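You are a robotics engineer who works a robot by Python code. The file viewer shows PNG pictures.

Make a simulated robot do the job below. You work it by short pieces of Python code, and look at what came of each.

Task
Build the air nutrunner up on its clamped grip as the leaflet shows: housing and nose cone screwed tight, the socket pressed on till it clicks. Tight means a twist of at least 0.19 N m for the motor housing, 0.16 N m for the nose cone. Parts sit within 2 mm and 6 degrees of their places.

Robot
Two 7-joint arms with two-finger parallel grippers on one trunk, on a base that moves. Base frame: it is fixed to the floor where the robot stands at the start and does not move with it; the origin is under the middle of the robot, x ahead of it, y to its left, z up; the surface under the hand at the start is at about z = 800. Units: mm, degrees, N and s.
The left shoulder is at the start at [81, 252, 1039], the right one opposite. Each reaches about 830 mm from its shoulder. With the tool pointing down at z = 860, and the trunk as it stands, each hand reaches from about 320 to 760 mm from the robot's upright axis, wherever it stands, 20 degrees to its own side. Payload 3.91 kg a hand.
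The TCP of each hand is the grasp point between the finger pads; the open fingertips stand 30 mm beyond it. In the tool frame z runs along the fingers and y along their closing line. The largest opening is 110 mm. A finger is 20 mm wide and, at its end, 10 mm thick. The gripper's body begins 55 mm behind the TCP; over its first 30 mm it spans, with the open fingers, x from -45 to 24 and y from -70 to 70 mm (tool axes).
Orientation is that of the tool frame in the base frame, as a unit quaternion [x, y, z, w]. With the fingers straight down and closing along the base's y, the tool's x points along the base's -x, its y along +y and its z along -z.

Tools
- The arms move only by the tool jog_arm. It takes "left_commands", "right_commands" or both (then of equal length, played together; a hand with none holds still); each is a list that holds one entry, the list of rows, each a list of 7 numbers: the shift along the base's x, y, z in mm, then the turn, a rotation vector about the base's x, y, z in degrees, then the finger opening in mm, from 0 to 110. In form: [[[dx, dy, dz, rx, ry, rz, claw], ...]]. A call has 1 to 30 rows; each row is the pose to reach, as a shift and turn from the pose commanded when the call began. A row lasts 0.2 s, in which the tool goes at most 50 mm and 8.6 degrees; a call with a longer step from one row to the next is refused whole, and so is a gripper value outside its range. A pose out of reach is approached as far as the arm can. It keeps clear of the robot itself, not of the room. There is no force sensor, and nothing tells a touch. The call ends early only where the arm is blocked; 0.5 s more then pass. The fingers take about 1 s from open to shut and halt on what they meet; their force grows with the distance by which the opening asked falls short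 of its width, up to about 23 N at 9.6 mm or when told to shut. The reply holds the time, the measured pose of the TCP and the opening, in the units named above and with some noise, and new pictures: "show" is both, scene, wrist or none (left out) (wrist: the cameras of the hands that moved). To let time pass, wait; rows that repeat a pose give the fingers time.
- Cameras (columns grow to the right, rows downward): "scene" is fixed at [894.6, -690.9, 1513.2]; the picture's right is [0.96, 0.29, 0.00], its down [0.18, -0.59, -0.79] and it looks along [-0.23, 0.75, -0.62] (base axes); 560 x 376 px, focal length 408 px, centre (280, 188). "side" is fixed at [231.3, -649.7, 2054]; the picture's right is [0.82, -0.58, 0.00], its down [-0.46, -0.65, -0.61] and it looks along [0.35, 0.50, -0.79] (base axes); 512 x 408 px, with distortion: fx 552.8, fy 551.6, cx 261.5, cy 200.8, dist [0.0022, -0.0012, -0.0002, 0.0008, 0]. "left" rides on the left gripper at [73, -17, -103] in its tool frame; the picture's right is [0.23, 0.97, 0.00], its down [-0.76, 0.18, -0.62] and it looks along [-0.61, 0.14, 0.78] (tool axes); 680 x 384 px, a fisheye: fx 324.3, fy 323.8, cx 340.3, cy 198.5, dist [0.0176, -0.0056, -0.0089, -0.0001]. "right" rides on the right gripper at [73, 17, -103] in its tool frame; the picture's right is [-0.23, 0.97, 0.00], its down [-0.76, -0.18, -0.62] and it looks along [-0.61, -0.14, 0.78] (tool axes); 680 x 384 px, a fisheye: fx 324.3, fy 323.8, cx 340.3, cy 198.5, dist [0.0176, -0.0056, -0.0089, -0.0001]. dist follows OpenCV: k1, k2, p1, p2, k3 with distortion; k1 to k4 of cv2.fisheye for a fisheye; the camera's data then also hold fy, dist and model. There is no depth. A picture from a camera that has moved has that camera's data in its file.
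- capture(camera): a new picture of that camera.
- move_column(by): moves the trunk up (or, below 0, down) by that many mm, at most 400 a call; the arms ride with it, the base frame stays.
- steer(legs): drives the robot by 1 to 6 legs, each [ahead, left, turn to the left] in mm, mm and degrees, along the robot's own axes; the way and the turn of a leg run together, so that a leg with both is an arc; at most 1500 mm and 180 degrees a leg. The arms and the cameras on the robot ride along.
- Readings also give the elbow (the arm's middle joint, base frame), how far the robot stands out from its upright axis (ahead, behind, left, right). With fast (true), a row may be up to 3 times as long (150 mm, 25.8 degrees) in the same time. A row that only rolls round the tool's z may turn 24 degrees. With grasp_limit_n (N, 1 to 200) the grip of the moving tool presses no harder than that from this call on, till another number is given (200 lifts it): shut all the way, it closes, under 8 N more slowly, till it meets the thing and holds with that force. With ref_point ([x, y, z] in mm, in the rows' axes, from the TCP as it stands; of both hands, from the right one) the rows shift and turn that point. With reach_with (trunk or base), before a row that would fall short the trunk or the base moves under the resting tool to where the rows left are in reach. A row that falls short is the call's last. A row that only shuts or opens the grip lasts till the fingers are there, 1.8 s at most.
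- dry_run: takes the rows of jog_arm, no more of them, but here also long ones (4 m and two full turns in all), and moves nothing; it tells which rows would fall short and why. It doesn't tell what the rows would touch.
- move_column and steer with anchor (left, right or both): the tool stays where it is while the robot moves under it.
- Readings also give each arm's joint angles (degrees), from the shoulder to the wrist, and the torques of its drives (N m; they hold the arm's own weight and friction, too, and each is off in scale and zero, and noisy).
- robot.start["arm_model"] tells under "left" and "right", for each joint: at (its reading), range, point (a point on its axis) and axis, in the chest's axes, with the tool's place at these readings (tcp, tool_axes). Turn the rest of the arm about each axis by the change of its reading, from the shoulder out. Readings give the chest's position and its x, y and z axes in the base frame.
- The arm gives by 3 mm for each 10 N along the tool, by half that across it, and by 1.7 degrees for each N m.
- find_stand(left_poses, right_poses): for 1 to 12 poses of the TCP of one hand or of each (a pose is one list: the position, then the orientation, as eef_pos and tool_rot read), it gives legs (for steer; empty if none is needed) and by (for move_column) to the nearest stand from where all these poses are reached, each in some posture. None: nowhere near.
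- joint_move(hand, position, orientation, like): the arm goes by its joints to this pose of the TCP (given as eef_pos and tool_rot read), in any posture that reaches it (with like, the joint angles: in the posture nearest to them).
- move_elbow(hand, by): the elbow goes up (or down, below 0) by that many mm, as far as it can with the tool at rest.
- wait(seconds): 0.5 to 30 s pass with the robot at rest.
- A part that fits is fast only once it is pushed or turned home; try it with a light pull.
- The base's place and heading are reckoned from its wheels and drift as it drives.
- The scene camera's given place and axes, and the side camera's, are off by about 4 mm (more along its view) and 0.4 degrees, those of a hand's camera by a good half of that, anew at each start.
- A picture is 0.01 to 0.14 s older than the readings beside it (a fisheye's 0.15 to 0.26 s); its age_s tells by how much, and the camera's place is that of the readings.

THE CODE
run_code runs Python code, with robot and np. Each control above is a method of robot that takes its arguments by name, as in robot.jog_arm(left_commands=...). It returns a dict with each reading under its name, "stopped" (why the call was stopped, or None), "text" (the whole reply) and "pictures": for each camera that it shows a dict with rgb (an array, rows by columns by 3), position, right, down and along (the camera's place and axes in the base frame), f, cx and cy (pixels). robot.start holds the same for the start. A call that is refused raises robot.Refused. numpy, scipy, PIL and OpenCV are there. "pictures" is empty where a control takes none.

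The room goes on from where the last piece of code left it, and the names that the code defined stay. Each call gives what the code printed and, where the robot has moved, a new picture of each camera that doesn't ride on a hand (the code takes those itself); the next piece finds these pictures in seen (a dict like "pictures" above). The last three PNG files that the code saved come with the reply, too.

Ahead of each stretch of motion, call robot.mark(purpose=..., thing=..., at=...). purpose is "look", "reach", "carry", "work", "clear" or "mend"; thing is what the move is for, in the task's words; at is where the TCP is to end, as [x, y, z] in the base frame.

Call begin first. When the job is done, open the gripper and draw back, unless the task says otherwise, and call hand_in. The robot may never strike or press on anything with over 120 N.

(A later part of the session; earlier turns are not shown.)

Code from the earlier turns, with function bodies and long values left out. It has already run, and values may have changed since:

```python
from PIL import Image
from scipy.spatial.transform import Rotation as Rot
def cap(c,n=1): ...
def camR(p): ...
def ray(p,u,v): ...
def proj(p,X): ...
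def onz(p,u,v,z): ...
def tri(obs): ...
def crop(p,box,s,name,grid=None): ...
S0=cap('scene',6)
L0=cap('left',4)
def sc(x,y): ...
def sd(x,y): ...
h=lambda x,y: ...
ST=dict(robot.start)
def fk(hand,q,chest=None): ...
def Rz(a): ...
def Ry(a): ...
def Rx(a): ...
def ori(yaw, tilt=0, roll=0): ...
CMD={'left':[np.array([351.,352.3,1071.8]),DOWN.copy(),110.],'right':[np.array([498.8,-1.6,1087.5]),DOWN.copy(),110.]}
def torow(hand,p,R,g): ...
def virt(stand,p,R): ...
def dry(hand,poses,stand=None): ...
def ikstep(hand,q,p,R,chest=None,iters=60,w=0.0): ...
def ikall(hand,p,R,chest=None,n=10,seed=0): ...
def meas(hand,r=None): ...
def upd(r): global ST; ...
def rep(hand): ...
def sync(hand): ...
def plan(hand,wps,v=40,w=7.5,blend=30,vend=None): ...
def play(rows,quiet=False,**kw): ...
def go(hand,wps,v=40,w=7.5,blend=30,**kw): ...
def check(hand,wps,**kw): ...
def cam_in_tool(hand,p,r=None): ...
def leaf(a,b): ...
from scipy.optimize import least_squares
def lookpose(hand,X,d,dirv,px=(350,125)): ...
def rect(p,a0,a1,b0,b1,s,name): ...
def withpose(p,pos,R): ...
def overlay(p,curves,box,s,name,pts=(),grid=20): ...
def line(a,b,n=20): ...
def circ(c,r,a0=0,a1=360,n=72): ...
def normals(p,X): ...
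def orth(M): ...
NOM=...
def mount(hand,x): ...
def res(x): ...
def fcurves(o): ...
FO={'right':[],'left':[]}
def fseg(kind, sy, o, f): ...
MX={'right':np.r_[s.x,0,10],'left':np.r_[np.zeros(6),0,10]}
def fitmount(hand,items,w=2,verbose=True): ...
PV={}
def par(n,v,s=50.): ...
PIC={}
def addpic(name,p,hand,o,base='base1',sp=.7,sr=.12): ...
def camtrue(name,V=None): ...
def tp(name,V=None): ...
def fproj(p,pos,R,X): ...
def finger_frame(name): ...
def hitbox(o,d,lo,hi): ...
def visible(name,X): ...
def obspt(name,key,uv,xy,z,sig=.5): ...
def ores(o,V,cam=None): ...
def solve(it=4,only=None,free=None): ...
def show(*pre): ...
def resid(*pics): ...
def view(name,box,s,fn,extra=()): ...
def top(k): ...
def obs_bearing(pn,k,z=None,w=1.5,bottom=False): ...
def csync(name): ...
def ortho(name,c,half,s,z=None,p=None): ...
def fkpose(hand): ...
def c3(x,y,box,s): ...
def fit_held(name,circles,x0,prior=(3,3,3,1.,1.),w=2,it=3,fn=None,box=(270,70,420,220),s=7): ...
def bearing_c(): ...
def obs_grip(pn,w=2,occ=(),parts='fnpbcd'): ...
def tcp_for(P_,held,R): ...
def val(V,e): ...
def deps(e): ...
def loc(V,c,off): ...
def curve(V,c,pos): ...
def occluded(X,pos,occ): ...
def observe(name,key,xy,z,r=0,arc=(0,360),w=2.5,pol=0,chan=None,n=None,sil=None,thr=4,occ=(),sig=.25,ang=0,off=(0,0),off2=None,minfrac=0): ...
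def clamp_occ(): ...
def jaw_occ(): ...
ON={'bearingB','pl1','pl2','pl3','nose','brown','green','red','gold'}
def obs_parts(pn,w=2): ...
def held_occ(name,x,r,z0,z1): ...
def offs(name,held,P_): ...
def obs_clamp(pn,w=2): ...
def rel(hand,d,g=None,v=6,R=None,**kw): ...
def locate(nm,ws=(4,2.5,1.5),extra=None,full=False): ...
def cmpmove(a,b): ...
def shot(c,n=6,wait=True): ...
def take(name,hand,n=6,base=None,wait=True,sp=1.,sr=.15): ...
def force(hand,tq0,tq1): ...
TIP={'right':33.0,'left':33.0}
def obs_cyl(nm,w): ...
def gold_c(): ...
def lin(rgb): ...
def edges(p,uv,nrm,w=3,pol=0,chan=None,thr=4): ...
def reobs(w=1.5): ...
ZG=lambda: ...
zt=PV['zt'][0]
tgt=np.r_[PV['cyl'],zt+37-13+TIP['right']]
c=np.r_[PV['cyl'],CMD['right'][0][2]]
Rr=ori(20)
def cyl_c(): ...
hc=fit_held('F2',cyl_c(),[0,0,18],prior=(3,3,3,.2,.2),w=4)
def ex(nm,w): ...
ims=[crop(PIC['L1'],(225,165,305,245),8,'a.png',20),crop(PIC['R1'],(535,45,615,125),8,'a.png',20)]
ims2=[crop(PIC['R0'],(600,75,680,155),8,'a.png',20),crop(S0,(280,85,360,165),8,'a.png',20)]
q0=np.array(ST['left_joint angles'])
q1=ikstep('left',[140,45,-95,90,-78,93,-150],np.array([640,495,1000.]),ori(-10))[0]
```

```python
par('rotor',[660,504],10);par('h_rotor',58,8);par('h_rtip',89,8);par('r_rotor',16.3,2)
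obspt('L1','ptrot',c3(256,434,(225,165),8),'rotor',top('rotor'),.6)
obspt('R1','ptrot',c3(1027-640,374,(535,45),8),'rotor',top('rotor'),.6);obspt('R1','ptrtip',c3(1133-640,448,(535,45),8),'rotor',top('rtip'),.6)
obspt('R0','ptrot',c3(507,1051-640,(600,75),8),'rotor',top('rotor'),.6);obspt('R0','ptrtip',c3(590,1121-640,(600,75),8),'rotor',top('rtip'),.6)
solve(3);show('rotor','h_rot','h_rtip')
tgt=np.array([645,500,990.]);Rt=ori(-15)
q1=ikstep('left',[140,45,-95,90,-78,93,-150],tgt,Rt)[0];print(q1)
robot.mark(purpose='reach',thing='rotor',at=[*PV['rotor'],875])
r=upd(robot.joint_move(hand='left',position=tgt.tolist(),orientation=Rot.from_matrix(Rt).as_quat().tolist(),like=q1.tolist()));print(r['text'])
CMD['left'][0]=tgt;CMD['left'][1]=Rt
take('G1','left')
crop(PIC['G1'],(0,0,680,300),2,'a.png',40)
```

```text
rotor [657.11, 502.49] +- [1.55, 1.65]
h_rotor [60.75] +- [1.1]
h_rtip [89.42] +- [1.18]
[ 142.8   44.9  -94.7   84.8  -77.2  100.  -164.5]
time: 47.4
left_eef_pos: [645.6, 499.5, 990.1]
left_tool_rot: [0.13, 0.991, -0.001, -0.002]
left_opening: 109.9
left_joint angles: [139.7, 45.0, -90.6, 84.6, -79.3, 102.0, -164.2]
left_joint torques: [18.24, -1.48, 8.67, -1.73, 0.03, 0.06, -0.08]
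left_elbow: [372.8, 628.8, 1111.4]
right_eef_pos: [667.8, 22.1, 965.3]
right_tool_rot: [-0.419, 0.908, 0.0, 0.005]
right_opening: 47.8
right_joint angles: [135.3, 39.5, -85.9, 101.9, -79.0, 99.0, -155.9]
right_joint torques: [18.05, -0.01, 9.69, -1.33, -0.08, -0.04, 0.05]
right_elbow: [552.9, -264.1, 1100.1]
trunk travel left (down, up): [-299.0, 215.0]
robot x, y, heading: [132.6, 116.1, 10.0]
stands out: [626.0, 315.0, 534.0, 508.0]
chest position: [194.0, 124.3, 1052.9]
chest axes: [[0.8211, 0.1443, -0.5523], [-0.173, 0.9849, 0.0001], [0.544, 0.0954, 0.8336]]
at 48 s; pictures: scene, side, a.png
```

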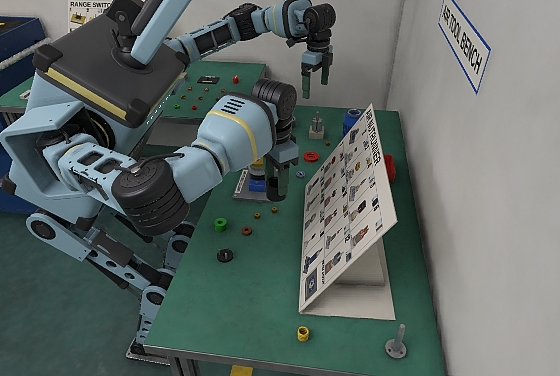

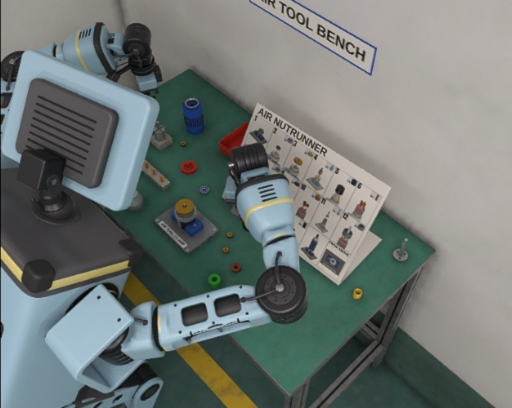

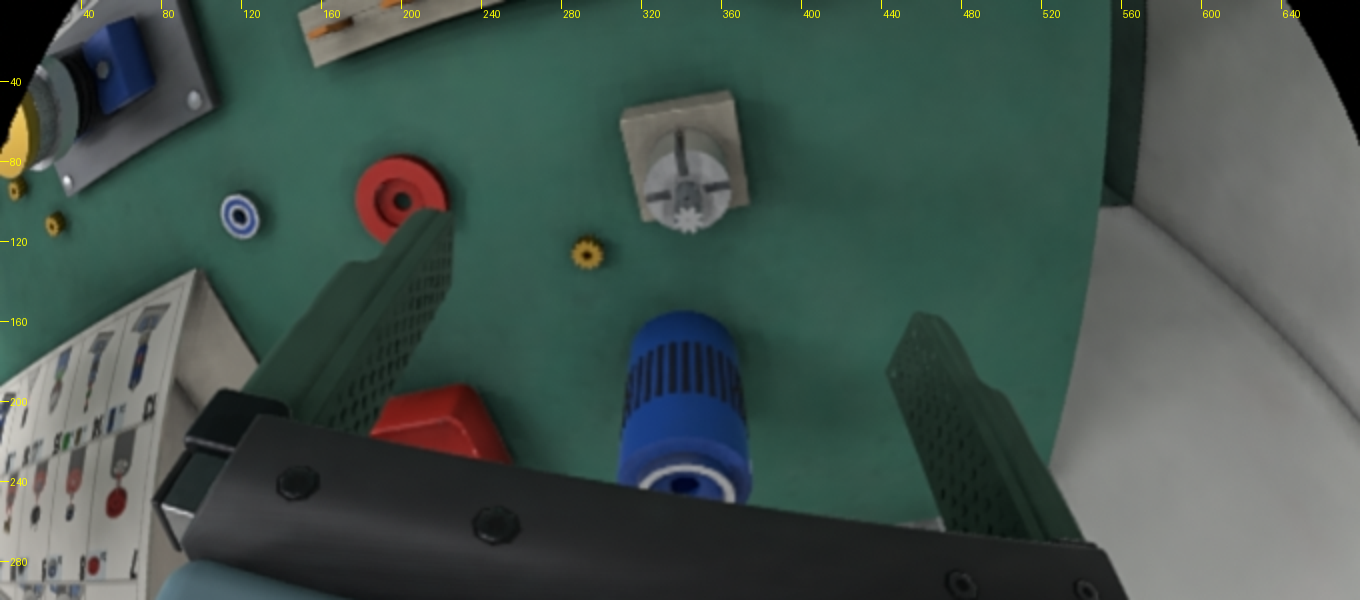

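```python
ptsL=[((10,-55,30),(453/2-.5,212/2-.5)),((-10,-55,30),(453/2-.5,281/2-.5)),((10,55,30),(918/2-.5,311/2-.5)),((-10,55,30),(887/2-.5,372/2-.5))]
pt=withpose(L0,*NOM['left'])
for X,uv in ptsL: print(X,proj(pt,X)-uv)
def res(x):
    pt=withpose(L0,*mount('left',x))
    return np.r_[np.concatenate([(proj(pt,np.array(X)+[0,np.sign(X[1])*.55,0])-uv)/.5 for X,uv in ptsL]),x[:3]/2.5,x[3:]/.25]
s_=least_squares(res,np.zeros(6));MX['left']=np.r_[s_.x,.55,9.9];print(MX['left'].round(2))
FO['left']=[(L0,109.9,[('tip',1),('far',1),('end',1),('tip',-1),('far',-1),('end',-1)]),(PIC['G1'],109.9,[('tip',1),('far',1),('end',1),('tip',-1),('far',-1),('end',-1)])]
MX['left']=fitmount('left',FO['left'],2)
obspt('G1','ptrot',(688/2-.5,192/2-.5),'rotor',top('rotor'),1.);obspt('G1','ptrtip',(688/2-.5,220/2-.5),'rotor',top('rtip'),.6)
obspt('G1','ptpl3',(587/2-.5,255/2-.5),'pl3',top('pl1'),.6);obspt('G1','ptbB',(240/2-.5,216/2-.5),'bearingB',top('bearingB'),.6)
solve(3,only=['G1'],free=['d_G1'])
def obs_rot(nm,w): observe(nm,'rott','rotor',top('rotor'),'r_rotor',arc=(-180,180),w=w,pol=-1)
for nm in ['L1','R1']: obs_rot(nm,2)
locate('G1',ws=(3,2.5,1.5),extra=obs_rot,full=True);resid('G1');show('rotor','h_rot','h_rtip','r_rot','m_','d_G','red','h_red')
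view('G1',(280,30,400,140),9,'a.png')
csync('G1')
tgt=np.r_[PV['rotor'],val(PV,top('rotor'))-17+31.5]
r=go('left',[(tgt+[0,0,50],ori(9),56,40),(tgt,None,50,20)],blend=30)
take('G2','left')
crop(PIC['G2'],(220,60,460,260),5,'b.png',20)
```

```text
(10, -55, 30) [0.3 0.7]
(-10, -55, 30) [-1.6  3.8]
(10, 55, 30) [-5.2 -1.3]
(-10, 55, 30) [-5.  -0.1]
[-1.  -0.6  1.6  0.3 -0.3 -0.2  0.6  9.9]
[-0.79, -1.95, 0.42, -0.19, 0.03, -0.22, 0.69, 9.79] [1.02, 0.43, 1.76, 0.1, 0.16, 0.08, 0.73, 0.14]
109.9 tip 1 14 0.03 0.1
109.9 far 1 19 -0.03 0.27
109.9 end 1 5 0.13 0.08
109.9 tip -1 14 0.04 0.11
109.9 far -1 24 -0.13 0.63
109.9 end -1 5 0.12 0.18
109.9 tip 1 14 0.02 0.1
109.9 far 1 24 -0.01 0.08
109.9 end 1 5 0.09 0.08
109.9 tip -1 14 0.05 0.15
109.9 far -1 22 0.07 0.51
109.9 end -1 5 0.09 0.25
('G1', 'ptrot') 2 -0.29 0.29; ('G1', 'ptrtip') 2 0.04 0.04; ('G1', 'ptpl3') 2 -0.14 0.22; ('G1', 'ptbB') 2 0.29 0.3; ('G1', 'lab1') 3 0.04 0.08; ('G1', 'plate0') 6 0.13 0.77; ('G1', 'bolt1') 7 0.41 0.79; ('G1', 'bolt2') 10 0.28 0.4; ('G1', 'hex0') 20 0.03 0.12; ('G1', 'rott') 48 0.02 0.36; 
m_right [-1.81, -3.23, 1.14, -0.4, -0.02, -0.14] +- [0.91, 0.93, 2.0, 0.06, 0.07, 0.12]
m_left [-1.24, -0.22, -0.54, -0.04, -0.02, -0.2] +- [1.38, 1.39, 2.04, 0.12, 0.13, 0.14]
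red [668.86, 358.55] +- [1.77, 2.06]
h_red [13.2] +- [2.85]
rotor [657.07, 502.38] +- [1.35, 1.4]
h_rotor [60.74] +- [0.6]
h_rtip [89.19] +- [0.83]
r_rotor [16.41] +- [0.09]
d_G1 [0.4, 0.39, -0.66, 0.03, -0.07, 0.13] +- [0.8, 0.76, 0.79, 0.12, 0.13, 0.11]
left t 50.0 pos [656.5 500.  873.7] meas-cmd [-0.57, -2.38, -0.24] drot [0.22, 0.13, -0.05] open 50.3 q [131.0, 46.0, -96.0, 87.0, -85.0, 89.0, -140.0]
at 51 s; pictures: scene, side, a.png, b.png
```

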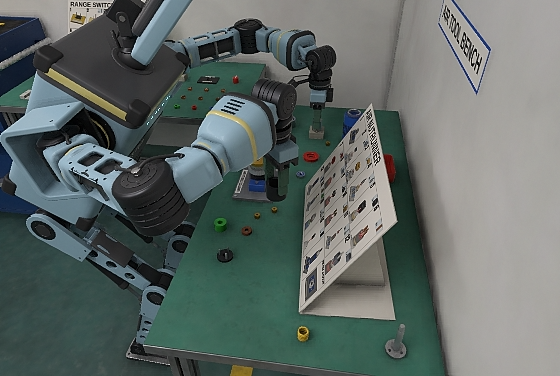

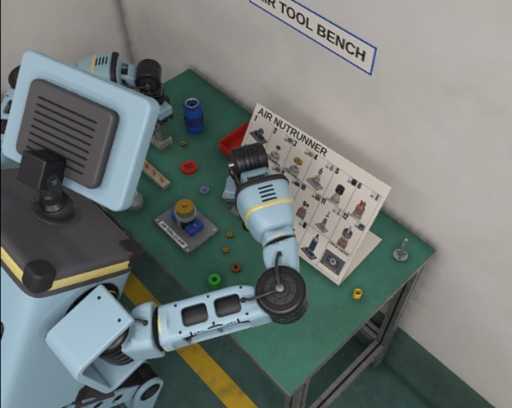

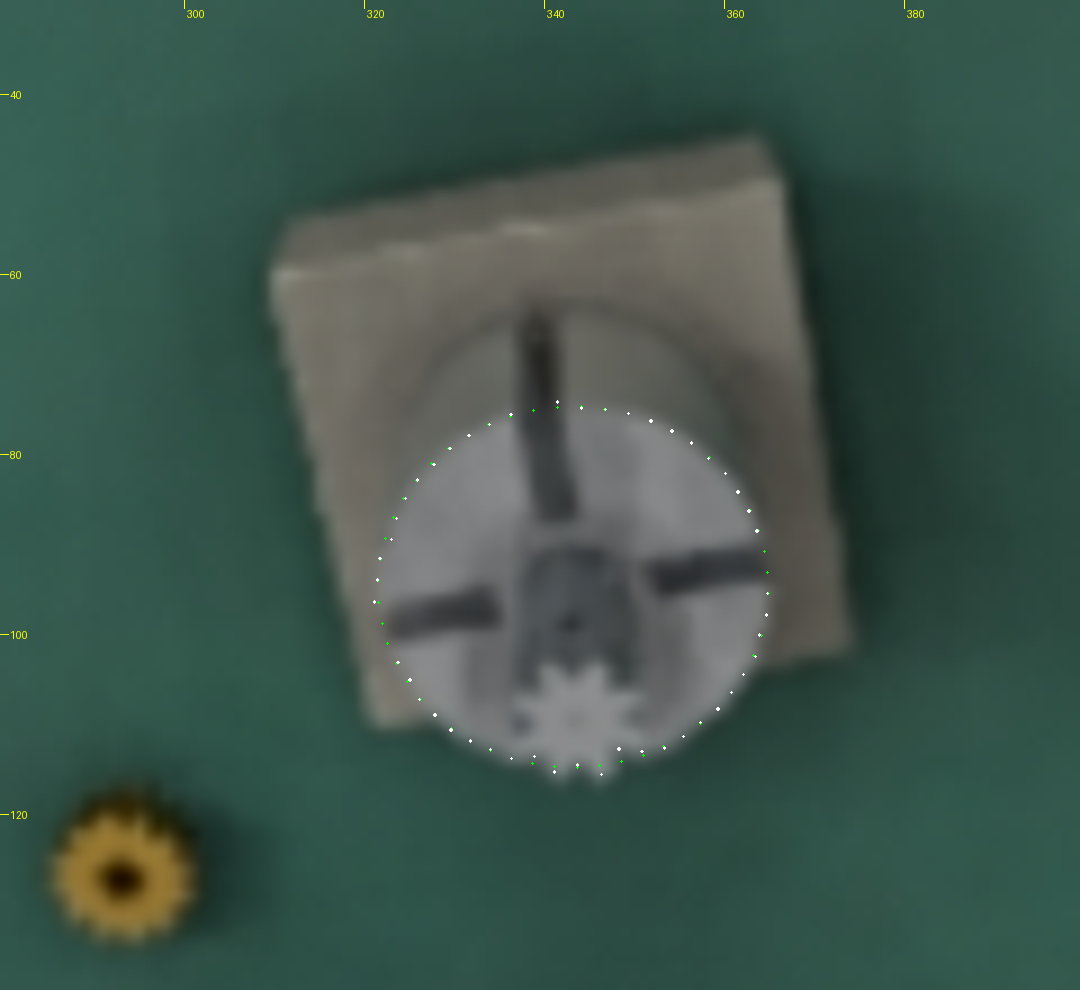

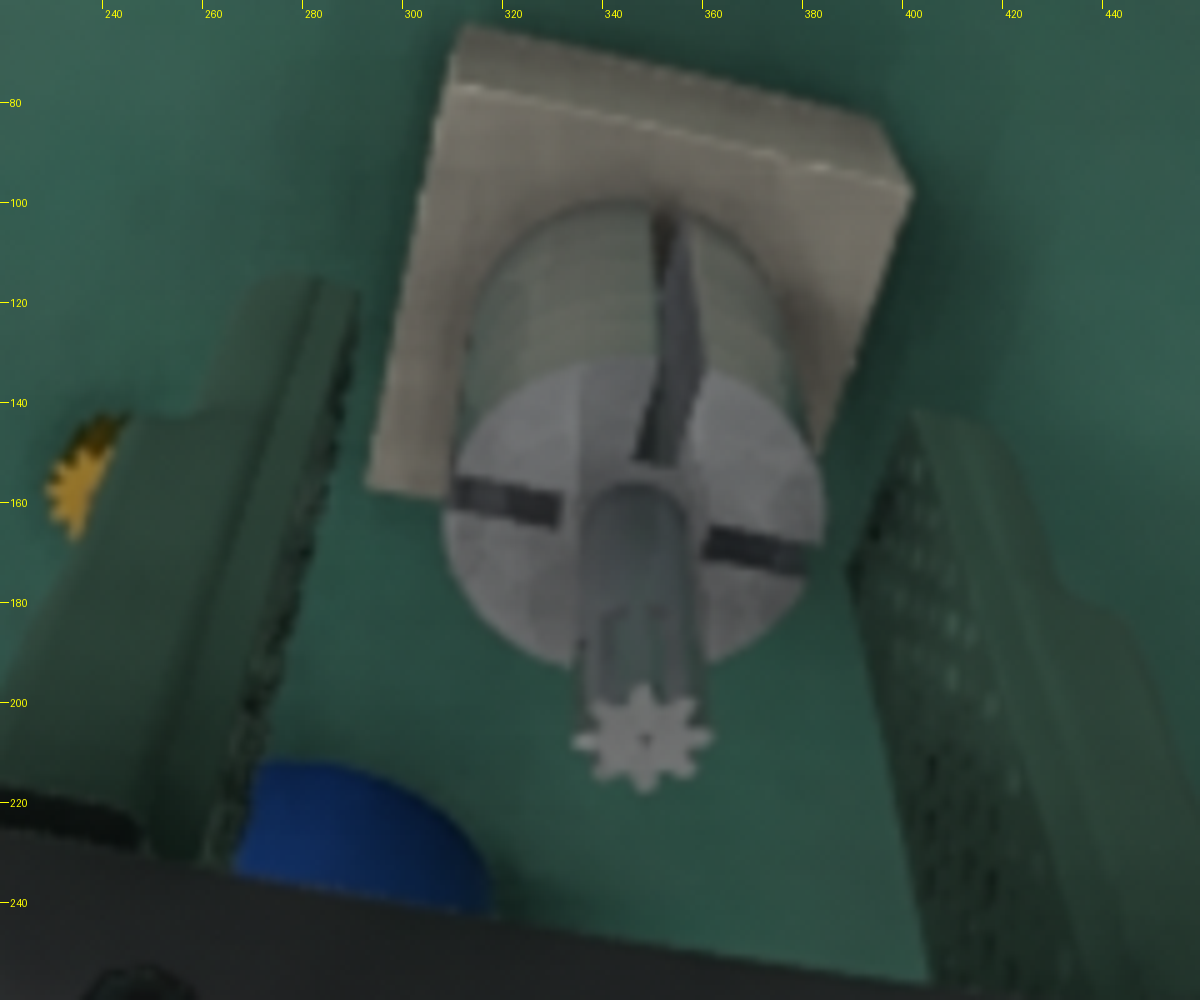

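```python
FO['left']+=[(PIC['G2'],50.3,[('tip',1),('far',1),('near',1),('end',1),('end',-1),('far',-1)])]
MX['left']=fitmount('left',FO['left'],2.5,False);MX['left']=fitmount('left',FO['left'],1.5)
obspt('G2','ptrtip',c3(643,739,(220,60),5),'rotor',top('rtip'),.4)
solve(3,only=['G2'],free=['d_G2'])
par('a_rot',9,5);par('w_slot',1.55,.5);par('h_rblk',24,4);par('r_slot',6.3,1)
def obs_slots(nm,w,xy='rotor',z=None,ang='a_rot',ks=(0,1,2,3),occ=(),r0=7.5,r1=15.5):
    z=z or top('rotor');n=0
    for k in ks:
        a=(ang,90.*k)
        n+=observe(nm,f'sl{k}a',xy,z,ang=a,off=(r0-1,'-w_slot'),off2=(r1+1,'-w_slot'),pol=1,w=w,occ=occ,n=7,sig=.3)
        n+=observe(nm,f'sl{k}b',xy,z,ang=a,off=(r1+1,'w_slot'),off2=(r0-1,'w_slot'),pol=1,w=w,occ=occ,n=7,sig=.3)
    return n
def ex(nm,w):
    oc=[(PV['rotor'],6,val(PV,top('rotor')),val(PV,top('rtip')))]
    observe(nm,'rott','rotor',top('rotor'),'r_rotor',arc=(-180,180),w=w,pol=-1,occ=oc)
    observe(nm,'rotb','rotor',top('rblk'),'r_rotor',arc=(-70,70),w=w,pol=1,thr=1.5,sig=.6)
    obs_slots(nm,min(w,2),occ=oc)
for w in (3,2,1.5):
    ex('G2',w);ex('G1',w);solve(2)
resid('G2');show('rotor','h_rot','h_rtip','r_rot','m_l','d_G','a_rot','w_slot','h_rblk')
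view('G2',(280,80,420,230),7,'a.png')
d=offs('G2',np.array([0,0,14.]),[*PV['rotor'],val(PV,top('rotor'))])
t,T=finger_frame('G2');print(np.degrees(np.arctan2(-T[1,0],-T[0,0])))
```

```text
[-1.1, -2.45, 1.87, -0.34, -0.15, -0.38, 0.22, 9.61] [0.31, 0.21, 0.27, 0.06, 0.14, 0.06, 0.07, 0.04]
109.9 tip 1 14 0.09 0.11
109.9 far 1 22 0.04 0.33
109.9 end 1 5 -0.15 0.08
109.9 tip -1 14 0.11 0.11
109.9 far -1 23 0.02 0.41
109.9 end -1 5 0.05 0.19
109.9 tip 1 14 0.07 0.13
109.9 far 1 24 0.1 0.09
109.9 end 1 5 -0.19 0.08
109.9 tip -1 14 0.12 0.16
109.9 far -1 22 0.16 0.47
109.9 end -1 5 0.02 0.25
50.3 tip 1 13 -0.23 0.24
50.3 far 1 24 -0.18 0.14
50.3 near 1 23 0.23 0.69
50.3 end 1 5 0.22 0.13
50.3 end -1 5 0.07 0.48
50.3 far -1 23 -0.28 0.37
('G2', 'ptrtip') 2 -0.02 0.02; ('G2', 'rott') 53 0.01 0.18; ('G2', 'rotb') 28 0.02 0.54; ('G2', 'sl1a') 7 0.01 0.12; ('G2', 'sl1b') 7 -0.06 0.15; ('G2', 'sl2a') 7 -0.12 0.33; ('G2', 'sl2b') 7 0.0 0.13; ('G2', 'sl3a') 7 0.06 0.19; ('G2', 'sl3b') 7 0.15 0.19; 
m_left [-1.17, -1.08, -0.66, -0.07, -0.01, -0.25] +- [1.25, 1.27, 2.01, 0.11, 0.12, 0.13]
rotor [656.48, 502.23] +- [1.26, 1.28]
h_rotor [60.82] +- [0.58]
h_rtip [89.26] +- [0.59]
r_rotor [16.44] +- [0.09]
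d_G1 [0.05, 0.91, -0.78, 0.02, -0.09, 0.12] +- [0.7, 0.66, 0.7, 0.11, 0.13, 0.1]
d_G2 [0.84, -0.82, 0.28, 0.03, 0.02, 0.03] +- [0.69, 0.66, 0.69, 0.12, 0.14, 0.13]
a_rot [9.01] +- [0.19]
w_slot [1.97] +- [0.02]
h_rblk [24.04] +- [0.84]
target-held [0.93, 1.8, -2.65] tool [-1.2, 1.64, 2.64] tilt [-0.22, -0.11] tcp [655.6 500.5 876.2]
8.819290750512328
at 51 s; pictures: a.png
```

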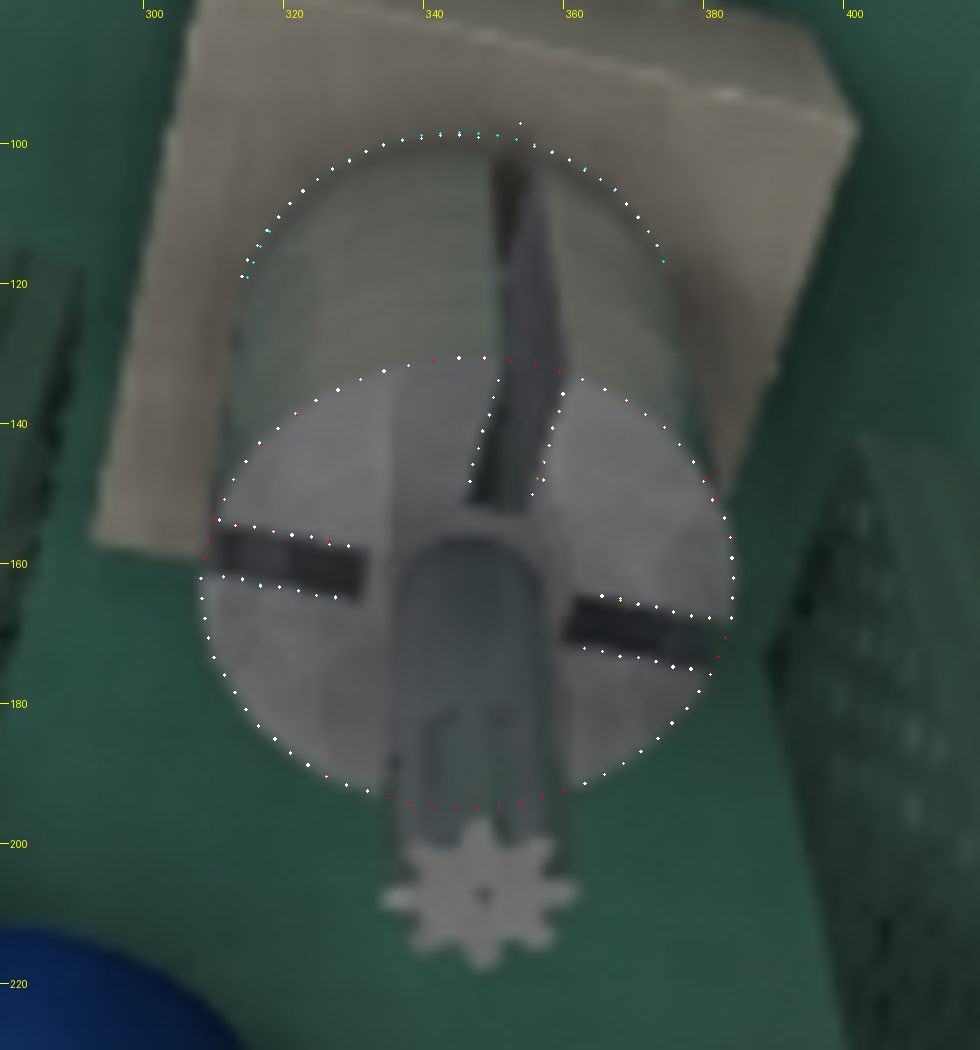

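```python
csync('G2')
c=CMD['left'][0]+[d[0],d[1],-2];Rr=ori(9)
r=play({'left':[(c,Rr,44),(c,Rr,38),(c,Rr,33),(c,Rr,26),(c,Rr,26)]})
take('G3','left');PV['d_G3'][:]=PV['d_G2']
def rot_c(): return [(val(PV,'r_rotor'),0,(-150,150),dict(pol=-1)),(val(PV,'r_rotor'),36.5,(-60,60),dict(thr=2))]
hr=fit_held('G3',rot_c()[:1],[0,0,14.5],prior=(3,3,3,.1,.1),w=4,fn='a.png',box=(280,80,420,230))
robot.mark(purpose='carry',thing='rotor',at=[*PV['grip'],940])
RL=ori(-36)
ZGo=ZG()+9
tgt=tcp_for([*PV['grip'],ZGo+36.5+22+8],hr,RL);print(tgt)
r=go('left',[(c+[0,0,32],None,None,12),(c+[0,0,85],None,None,35),(tgt+[0,0,12],RL,None,45),(tgt,None,None,12)],blend=15)
take('H1','left');take('H1r','right',wait=False)
crop(PIC['H1'],(230,20,450,240),5,'a.png',20);crop(PIC['H1r'],(520,60,680,240),6,'b.png',20)
```

```text
left t 52.2 pos [657.5 502.  870.9] meas-cmd [0.97, -0.26, -3.31] drot [0.26, -0.44, -0.05] open 32.7 q [130.0, 46.0, -96.0, 87.0, -86.0, 89.0, -140.0]
held [-0.14, 0.18, 14.02, 0.01, 0.0] [(38, -0.02)]
[565.4 183.5 969.1]
left t 55.7 pos [567.7 183.3 967.5] meas-cmd [2.26, -0.23, -1.55] drot [0.01, -0.72, 0.11] open 32.7 q [139.0, 13.0, -87.0, 100.0, -75.0, 93.0, -138.0]
at 56 s; pictures: scene, side, a.png, b.png
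```

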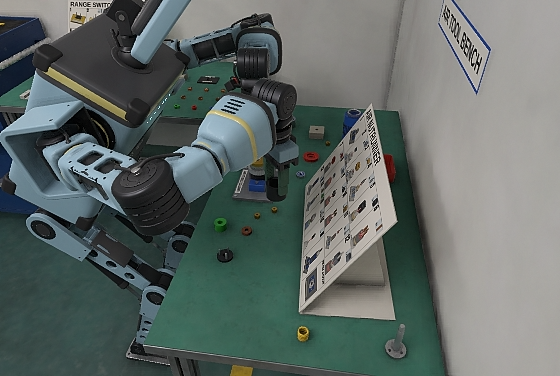

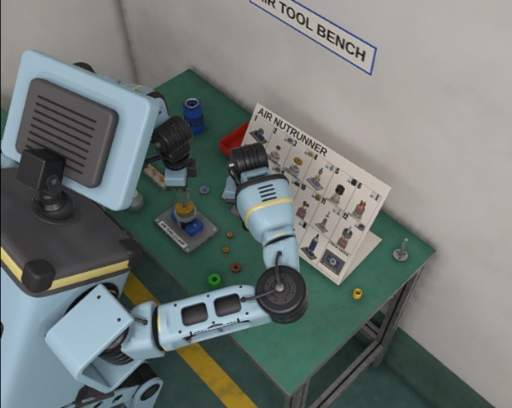

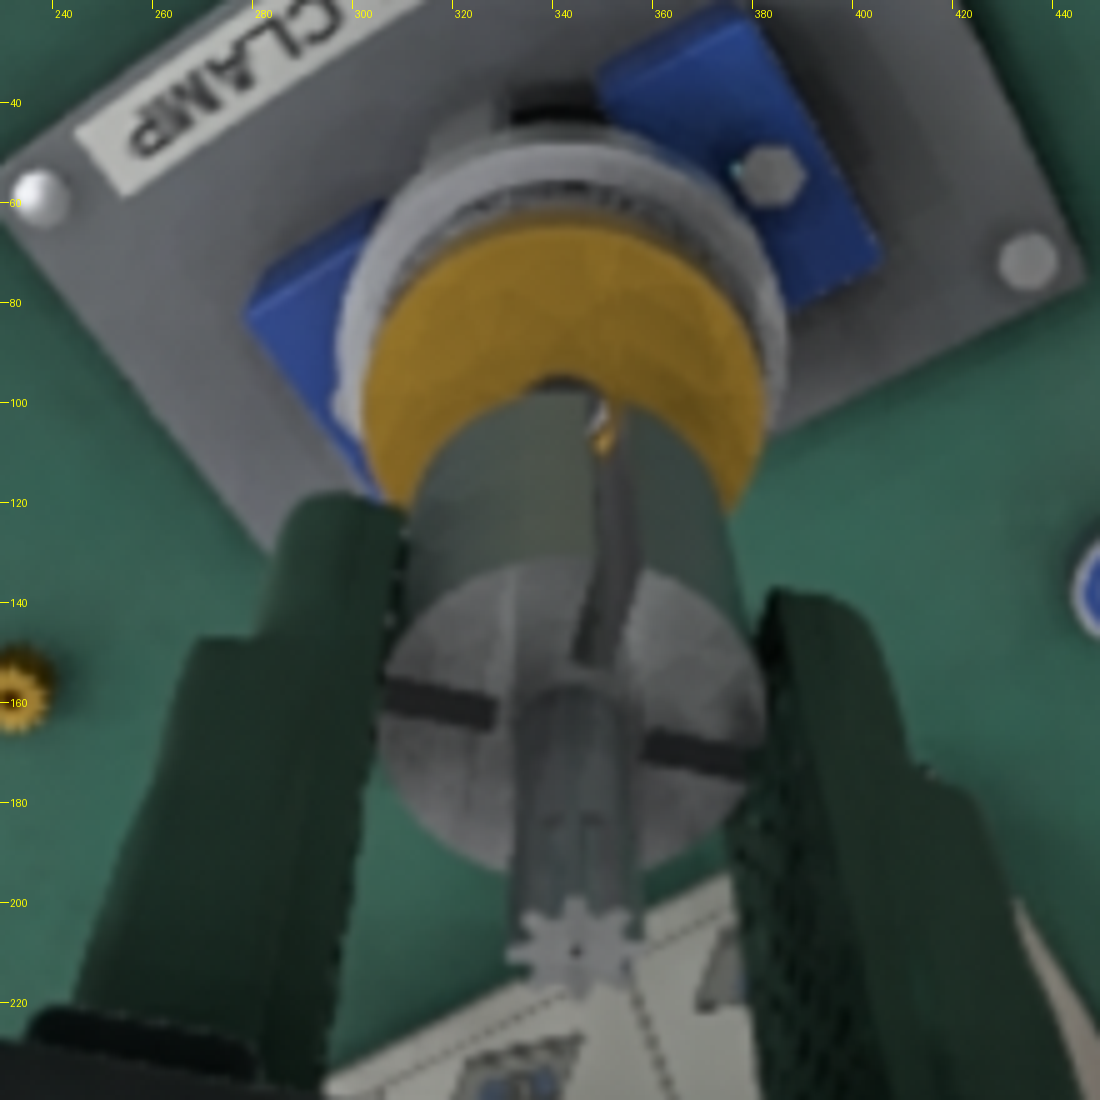

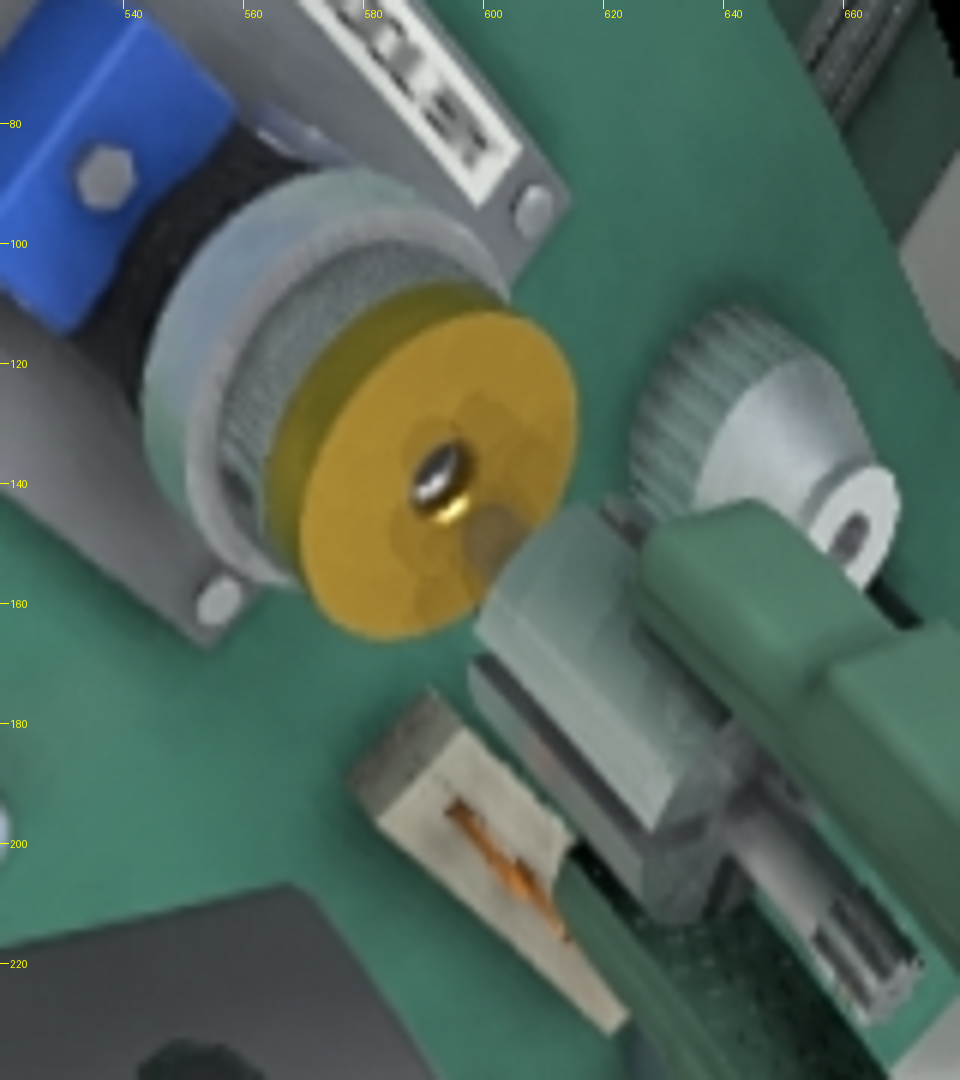

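```python
ON.discard('red');ON.add('red')
PV['d_H1r'][:]=PV['d_F2'];PIC['H1r']['occ']=[]
held_occ('H1',hr,16.5,14,51)
def exL(nm,w):
    obs_grip(nm,min(w,2),parts='bcd');observe(nm,'gS','goldS',top('grip')+('h_goldS',),'r_gold',w=w,chan=(-1,0,1))
locate('H1',ws=(6,4,2.5,1.5),extra=exL)
hr=fit_held('H1',rot_c()[:1],[0,0,14.],prior=(3,3,3,.1,.1),w=3)
t,T=finger_frame('H1');ct=t+T@hr[:3];print(ct,np.degrees(T[:2,2]))
PIC['H1r']['occ']=[(ct[:2],17.5,ct[2]-37,ct[2]),(ct[:2],6,ct[2]-55,ct[2]-37),(ct[:2],30,ct[2]-18,ct[2]+60)]
locate('H1r',ws=(4,2.5,1.5),extra=exL,full=True);resid('H1');resid('H1r')
t,T=finger_frame('H1');ct=t+T@hr[:3];ax=T[:,2]
cs=[circ(ct,16.5),circ(ct+ax*36.5,16.5),circ(ct+ax*52,4.8),circ(ct-ax*28.5,5)]
overlay(tp('H1r'),cs,(570,110,680,240),9,'b.png');overlay(tp('H1'),cs,(290,70,400,230),7,'a.png')
show('goldS','h_goldS','grip','d_H','m_');print(ct,ct+ax*52)
```

```text
held [-0.26, 0.2, 14.21, 0.02, 0.01] [(45, -0.0)]
[566.7 182.8 954.1] [ 0.3 -0.1]
('H1', 'lab0') 6 -0.11 0.15; ('H1', 'lab1') 22 0.01 0.07; ('H1', 'lab3') 17 0.04 0.07; ('H1', 'plate0') 22 0.13 0.15; ('H1', 'plate1') 12 -0.04 0.1; ('H1', 'plate2') 18 -0.12 0.17; ('H1', 'bolt2') 13 -0.06 0.17; ('H1', 'hex0') 19 0.05 0.4; ('H1', 'bBo') 33 -0.09 0.16; ('H1', 'gb') 31 -0.13 0.36; ('H1', 'gc2') 43 0.07 0.42; ('H1', 'gc1') 29 -0.08 0.31; ('H1', 'gS') 44 -0.07 0.26; ('H1', 'bolt0') 13 0.22 0.35; 
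('H1r', 'lab0') 6 0.12 0.11; ('H1r', 'lab1') 30 0.03 0.08; ('H1r', 'lab2') 6 -0.09 0.1; ('H1r', 'lab3') 30 -0.01 0.06; ('H1r', 'plate1') 30 -0.26 0.31; ('H1r', 'plate2') 10 0.34 0.73; ('H1r', 'bolt0') 12 0.07 0.2; ('H1r', 'bolt1') 13 0.03 0.35; ('H1r', 'bolt2') 9 0.03 0.1; ('H1r', 'bolt3') 10 0.05 0.19; ('H1r', 'hex1') 20 -0.03 0.16; ('H1r', 'pl1h') 12 0.1 0.14; ('H1r', 'pl2h') 12 -0.09 0.11; ('H1r', 'gb') 23 0.06 0.12; ('H1r', 'gc2') 34 -0.05 0.16; ('H1r', 'gc1') 20 -0.06 0.22; ('H1r', 'gS') 60 0.08 0.13; 
m_right [-1.66, -2.72, 1.24, -0.39, -0.05, -0.17] +- [0.83, 0.85, 1.98, 0.06, 0.06, 0.11]
m_left [-1.54, -0.48, -0.6, -0.09, 0.02, -0.2] +- [1.03, 1.02, 1.99, 0.09, 0.1, 0.12]
grip [565.57, 184.02] +- [0.82, 0.82]
goldS [565.25, 183.72] +- [0.82, 0.82]
h_goldS [9.39] +- [0.21]
d_H1 [0.76, -0.06, -0.24, 0.1, 0.0, -0.06] +- [0.69, 0.69, 0.61, 0.09, 0.1, 0.09]
d_H1r [0.05, -0.26, -0.6, 0.08, -0.01, 0.04] +- [0.47, 0.47, 0.42, 0.07, 0.07, 0.06]
[566.5 183.3 954.2] [566.8 183.2 902.2]
at 56 s; pictures: b.png, a.png
```

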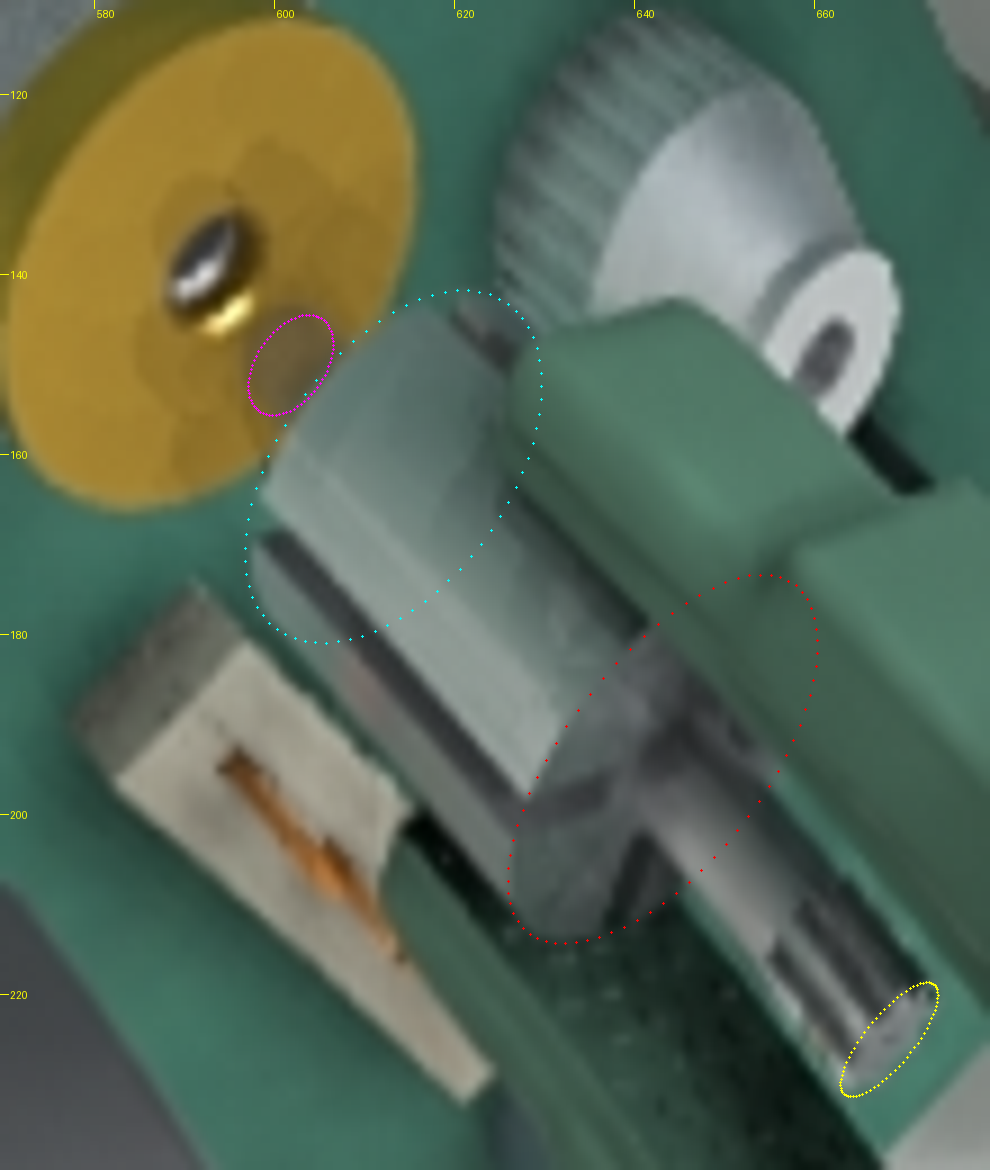

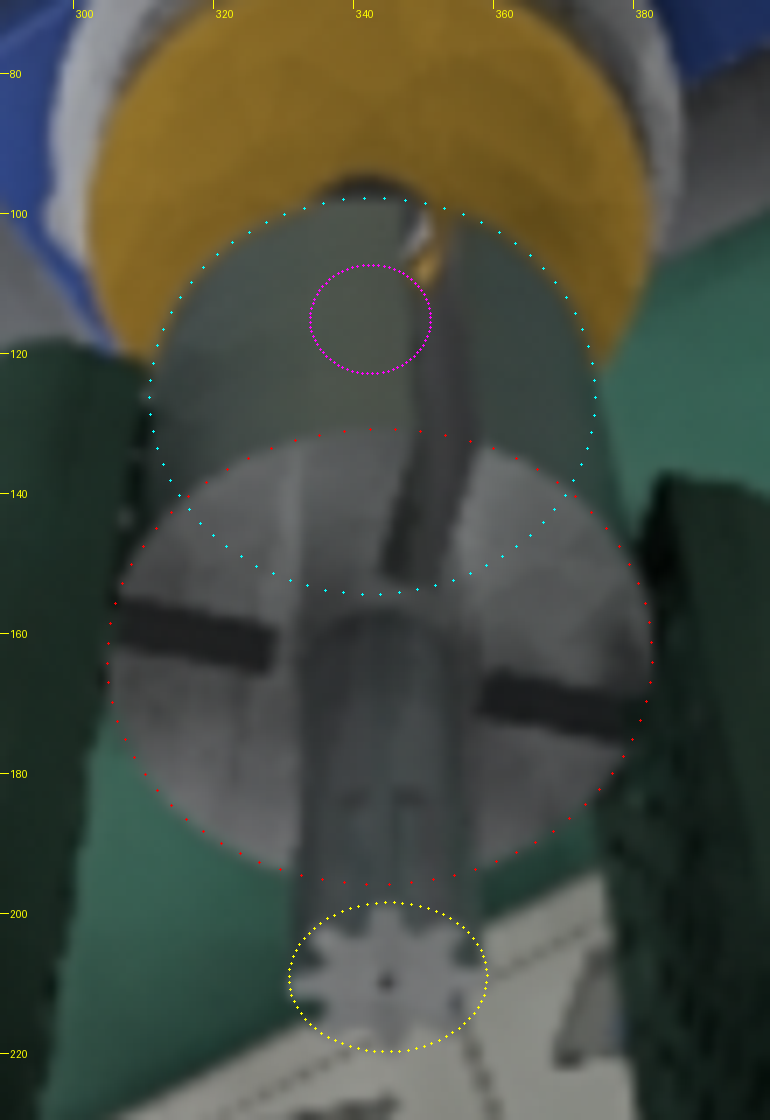

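```python
ZGo=ZG()+PV['h_goldS'][0];AX=(PV['grip']+PV['goldS'])/2
hs=hr[:3]+[0,0,52]
d=offs('H1',hs,[*AX,ZGo])
r=rel('left',d+[0,0,1.5],v=6)
def relocate(new,old,hand,ex,wait=True):
    take(new,hand,wait=wait);P0=PIC[old];PIC[new]['occ']=P0.get('occ',[])
    # start from the old picture's fit, moved as the joints say
    t0,T0=finger_frame(old);f0,F0=P0['fk'];f1,F1=PIC[new]['fk']
    want_t=t0+(f1-f0);want_T=F1@F0.T@T0
    for i in range(3):
        t,T=finger_frame(new);PV['d_'+new][3:]+=np.degrees(Rot.from_matrix(want_T@T.T).as_rotvec());t,T=finger_frame(new);PV['d_'+new][:3]+=want_t-t
    if ex is not None: locate(new,ws=(3,2,1.5),extra=ex)
    cmpmove(old,new)
relocate('H2','H1','left',exL)
hr=fit_held('H2',rot_c()[:1],[0,0,14.],prior=(3,3,3,.1,.1),w=3);hs=hr[:3]+[0,0,52]
d=offs('H2',hs,[*AX,ZGo]);print(force('left',PIC['H1']['tq'],PIC['H2']['tq']))
take('H2r','right',wait=False);crop(PIC['H2r'],(560,100,680,230),8,'b.png',20)
```

```text
target-held [-1.4, 0.64, -13.26] tool [1.58, -0.34, 13.25] tilt [0.34, -0.06] tcp [566.1 183.3 968.4]
left t 57.1 pos [564.8 184.2 954.6] meas-cmd [0.75, 0.03, -2.69] drot [0.01, -0.72, 0.25] open 32.7 q [138.0, 14.0, -88.0, 101.0, -76.0, 92.0, -137.0]
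vision [ -1.05   1.42 -11.91] fk [ -0.97   1.39 -11.89] read [ -2.8   0.9 -13.3] cam [ -1.    1.8 -10.5] cmd [ -1.4    0.64 -11.76]
held [-0.2, 0.18, 14.1, 0.01, 0.0] [(46, -0.03)]
target-held [-0.27, -0.85, -1.45] tool [-0.27, -0.86, 1.45] tilt [0.32, -0.02] tcp [565.  184.7 956.5]
[ 0.8  1.1 -0.2]
at 58 s; pictures: scene, side, b.png
```

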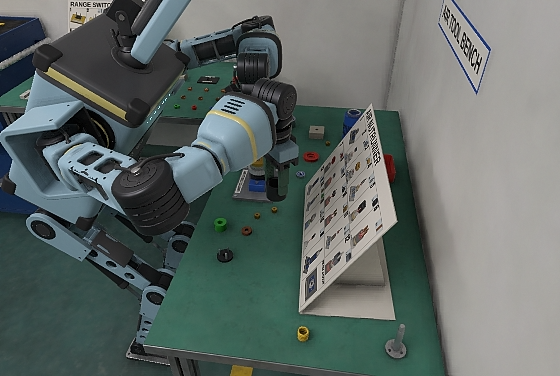

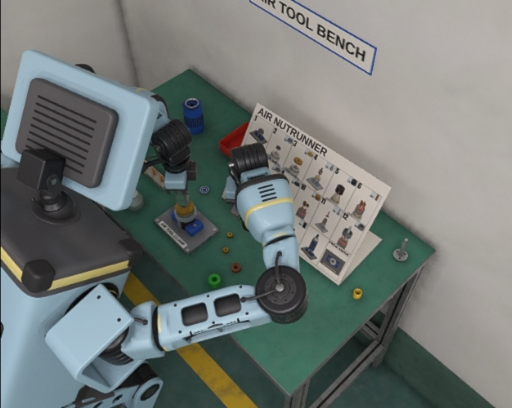

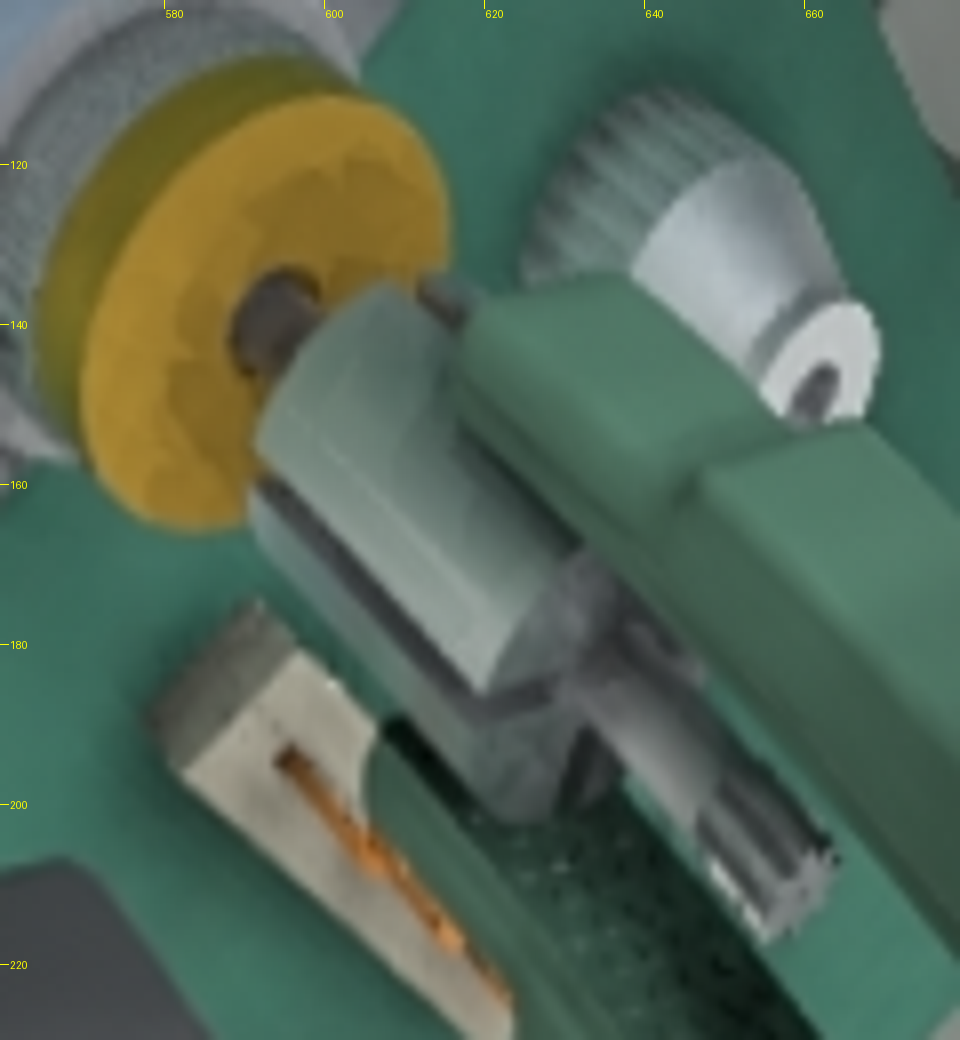

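```python
def step(hand,d,n=None,g=None,lat_first=True,tq0=None,quiet=False):
    f0=fkpose(hand)[0];t0=np.array(ST[hand+'_joint torques']) if tq0 is None else tq0
    c,Rr,g0=CMD[hand];g=g0 if g is None else g;d=np.array(d,float);n=n or max(2,int(np.ceil(abs(d[2])/2.5)))
    rows=[(c+[d[0]*(1 if lat_first else (i+1)/n),d[1]*(1 if lat_first else (i+1)/n),d[2]*((i+1)/n)**(1.3 if lat_first else 1)],Rr,g) for i in range(n)]
    play({hand:rows},quiet=True);m=fkpose(hand)[0]-f0;F=force(hand,t0,np.array(ST[hand+'_joint torques']))
    if not quiet: print('asked',d.round(2).tolist(),'moved',m.round(2).tolist(),'force',F)
    return m,F
tq=PIC['H1']['tq']
m,F=step('left',[-.2,-.65,-8],tq0=tq)
if m[2]<-6.5: m,F=step('left',[0,0,-9],tq0=tq)
relocate('H3','H2','left',exL)
hr=fit_held('H3',rot_c()[:1],[0,0,14.],prior=(3,3,3,.1,.1),w=3)
d=offs('H3',hr[:3]+[0,0,36],[*AX,ZGo]);print(force('left',tq,PIC['H3']['tq']))
take('H3r','right',wait=False);crop(PIC['H3r'],(560,100,680,230),8,'b.png',20)
```

```text
asked [-0.2, -0.65, -8.0] moved [-0.7, -1.1, -8.62] force [0.3 1.5 1. ]
asked [0.0, 0.0, -9.0] moved [0.08, 1.07, -8.78] force [1.  0.6 1. ]
vision [ -0.33  -0.59 -17.52] fk [ -0.72  -0.03 -17.39] read [  1.6   0.4 -17.6] cam [  0.4  -2.  -18.1] cmd [ -0.2   -0.65 -17.  ]
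held [-0.18, 0.18, 14.07, 0.01, 0.01] [(42, -0.02)]
target-held [0.2, -0.47, 0.03] tool [-0.44, -0.26, -0.03] tilt [0.28, 0.2] tcp [564.7 184.1 939. ]
[-0.1  1.4  1.1]
at 60 s; pictures: scene, side, b.png
```

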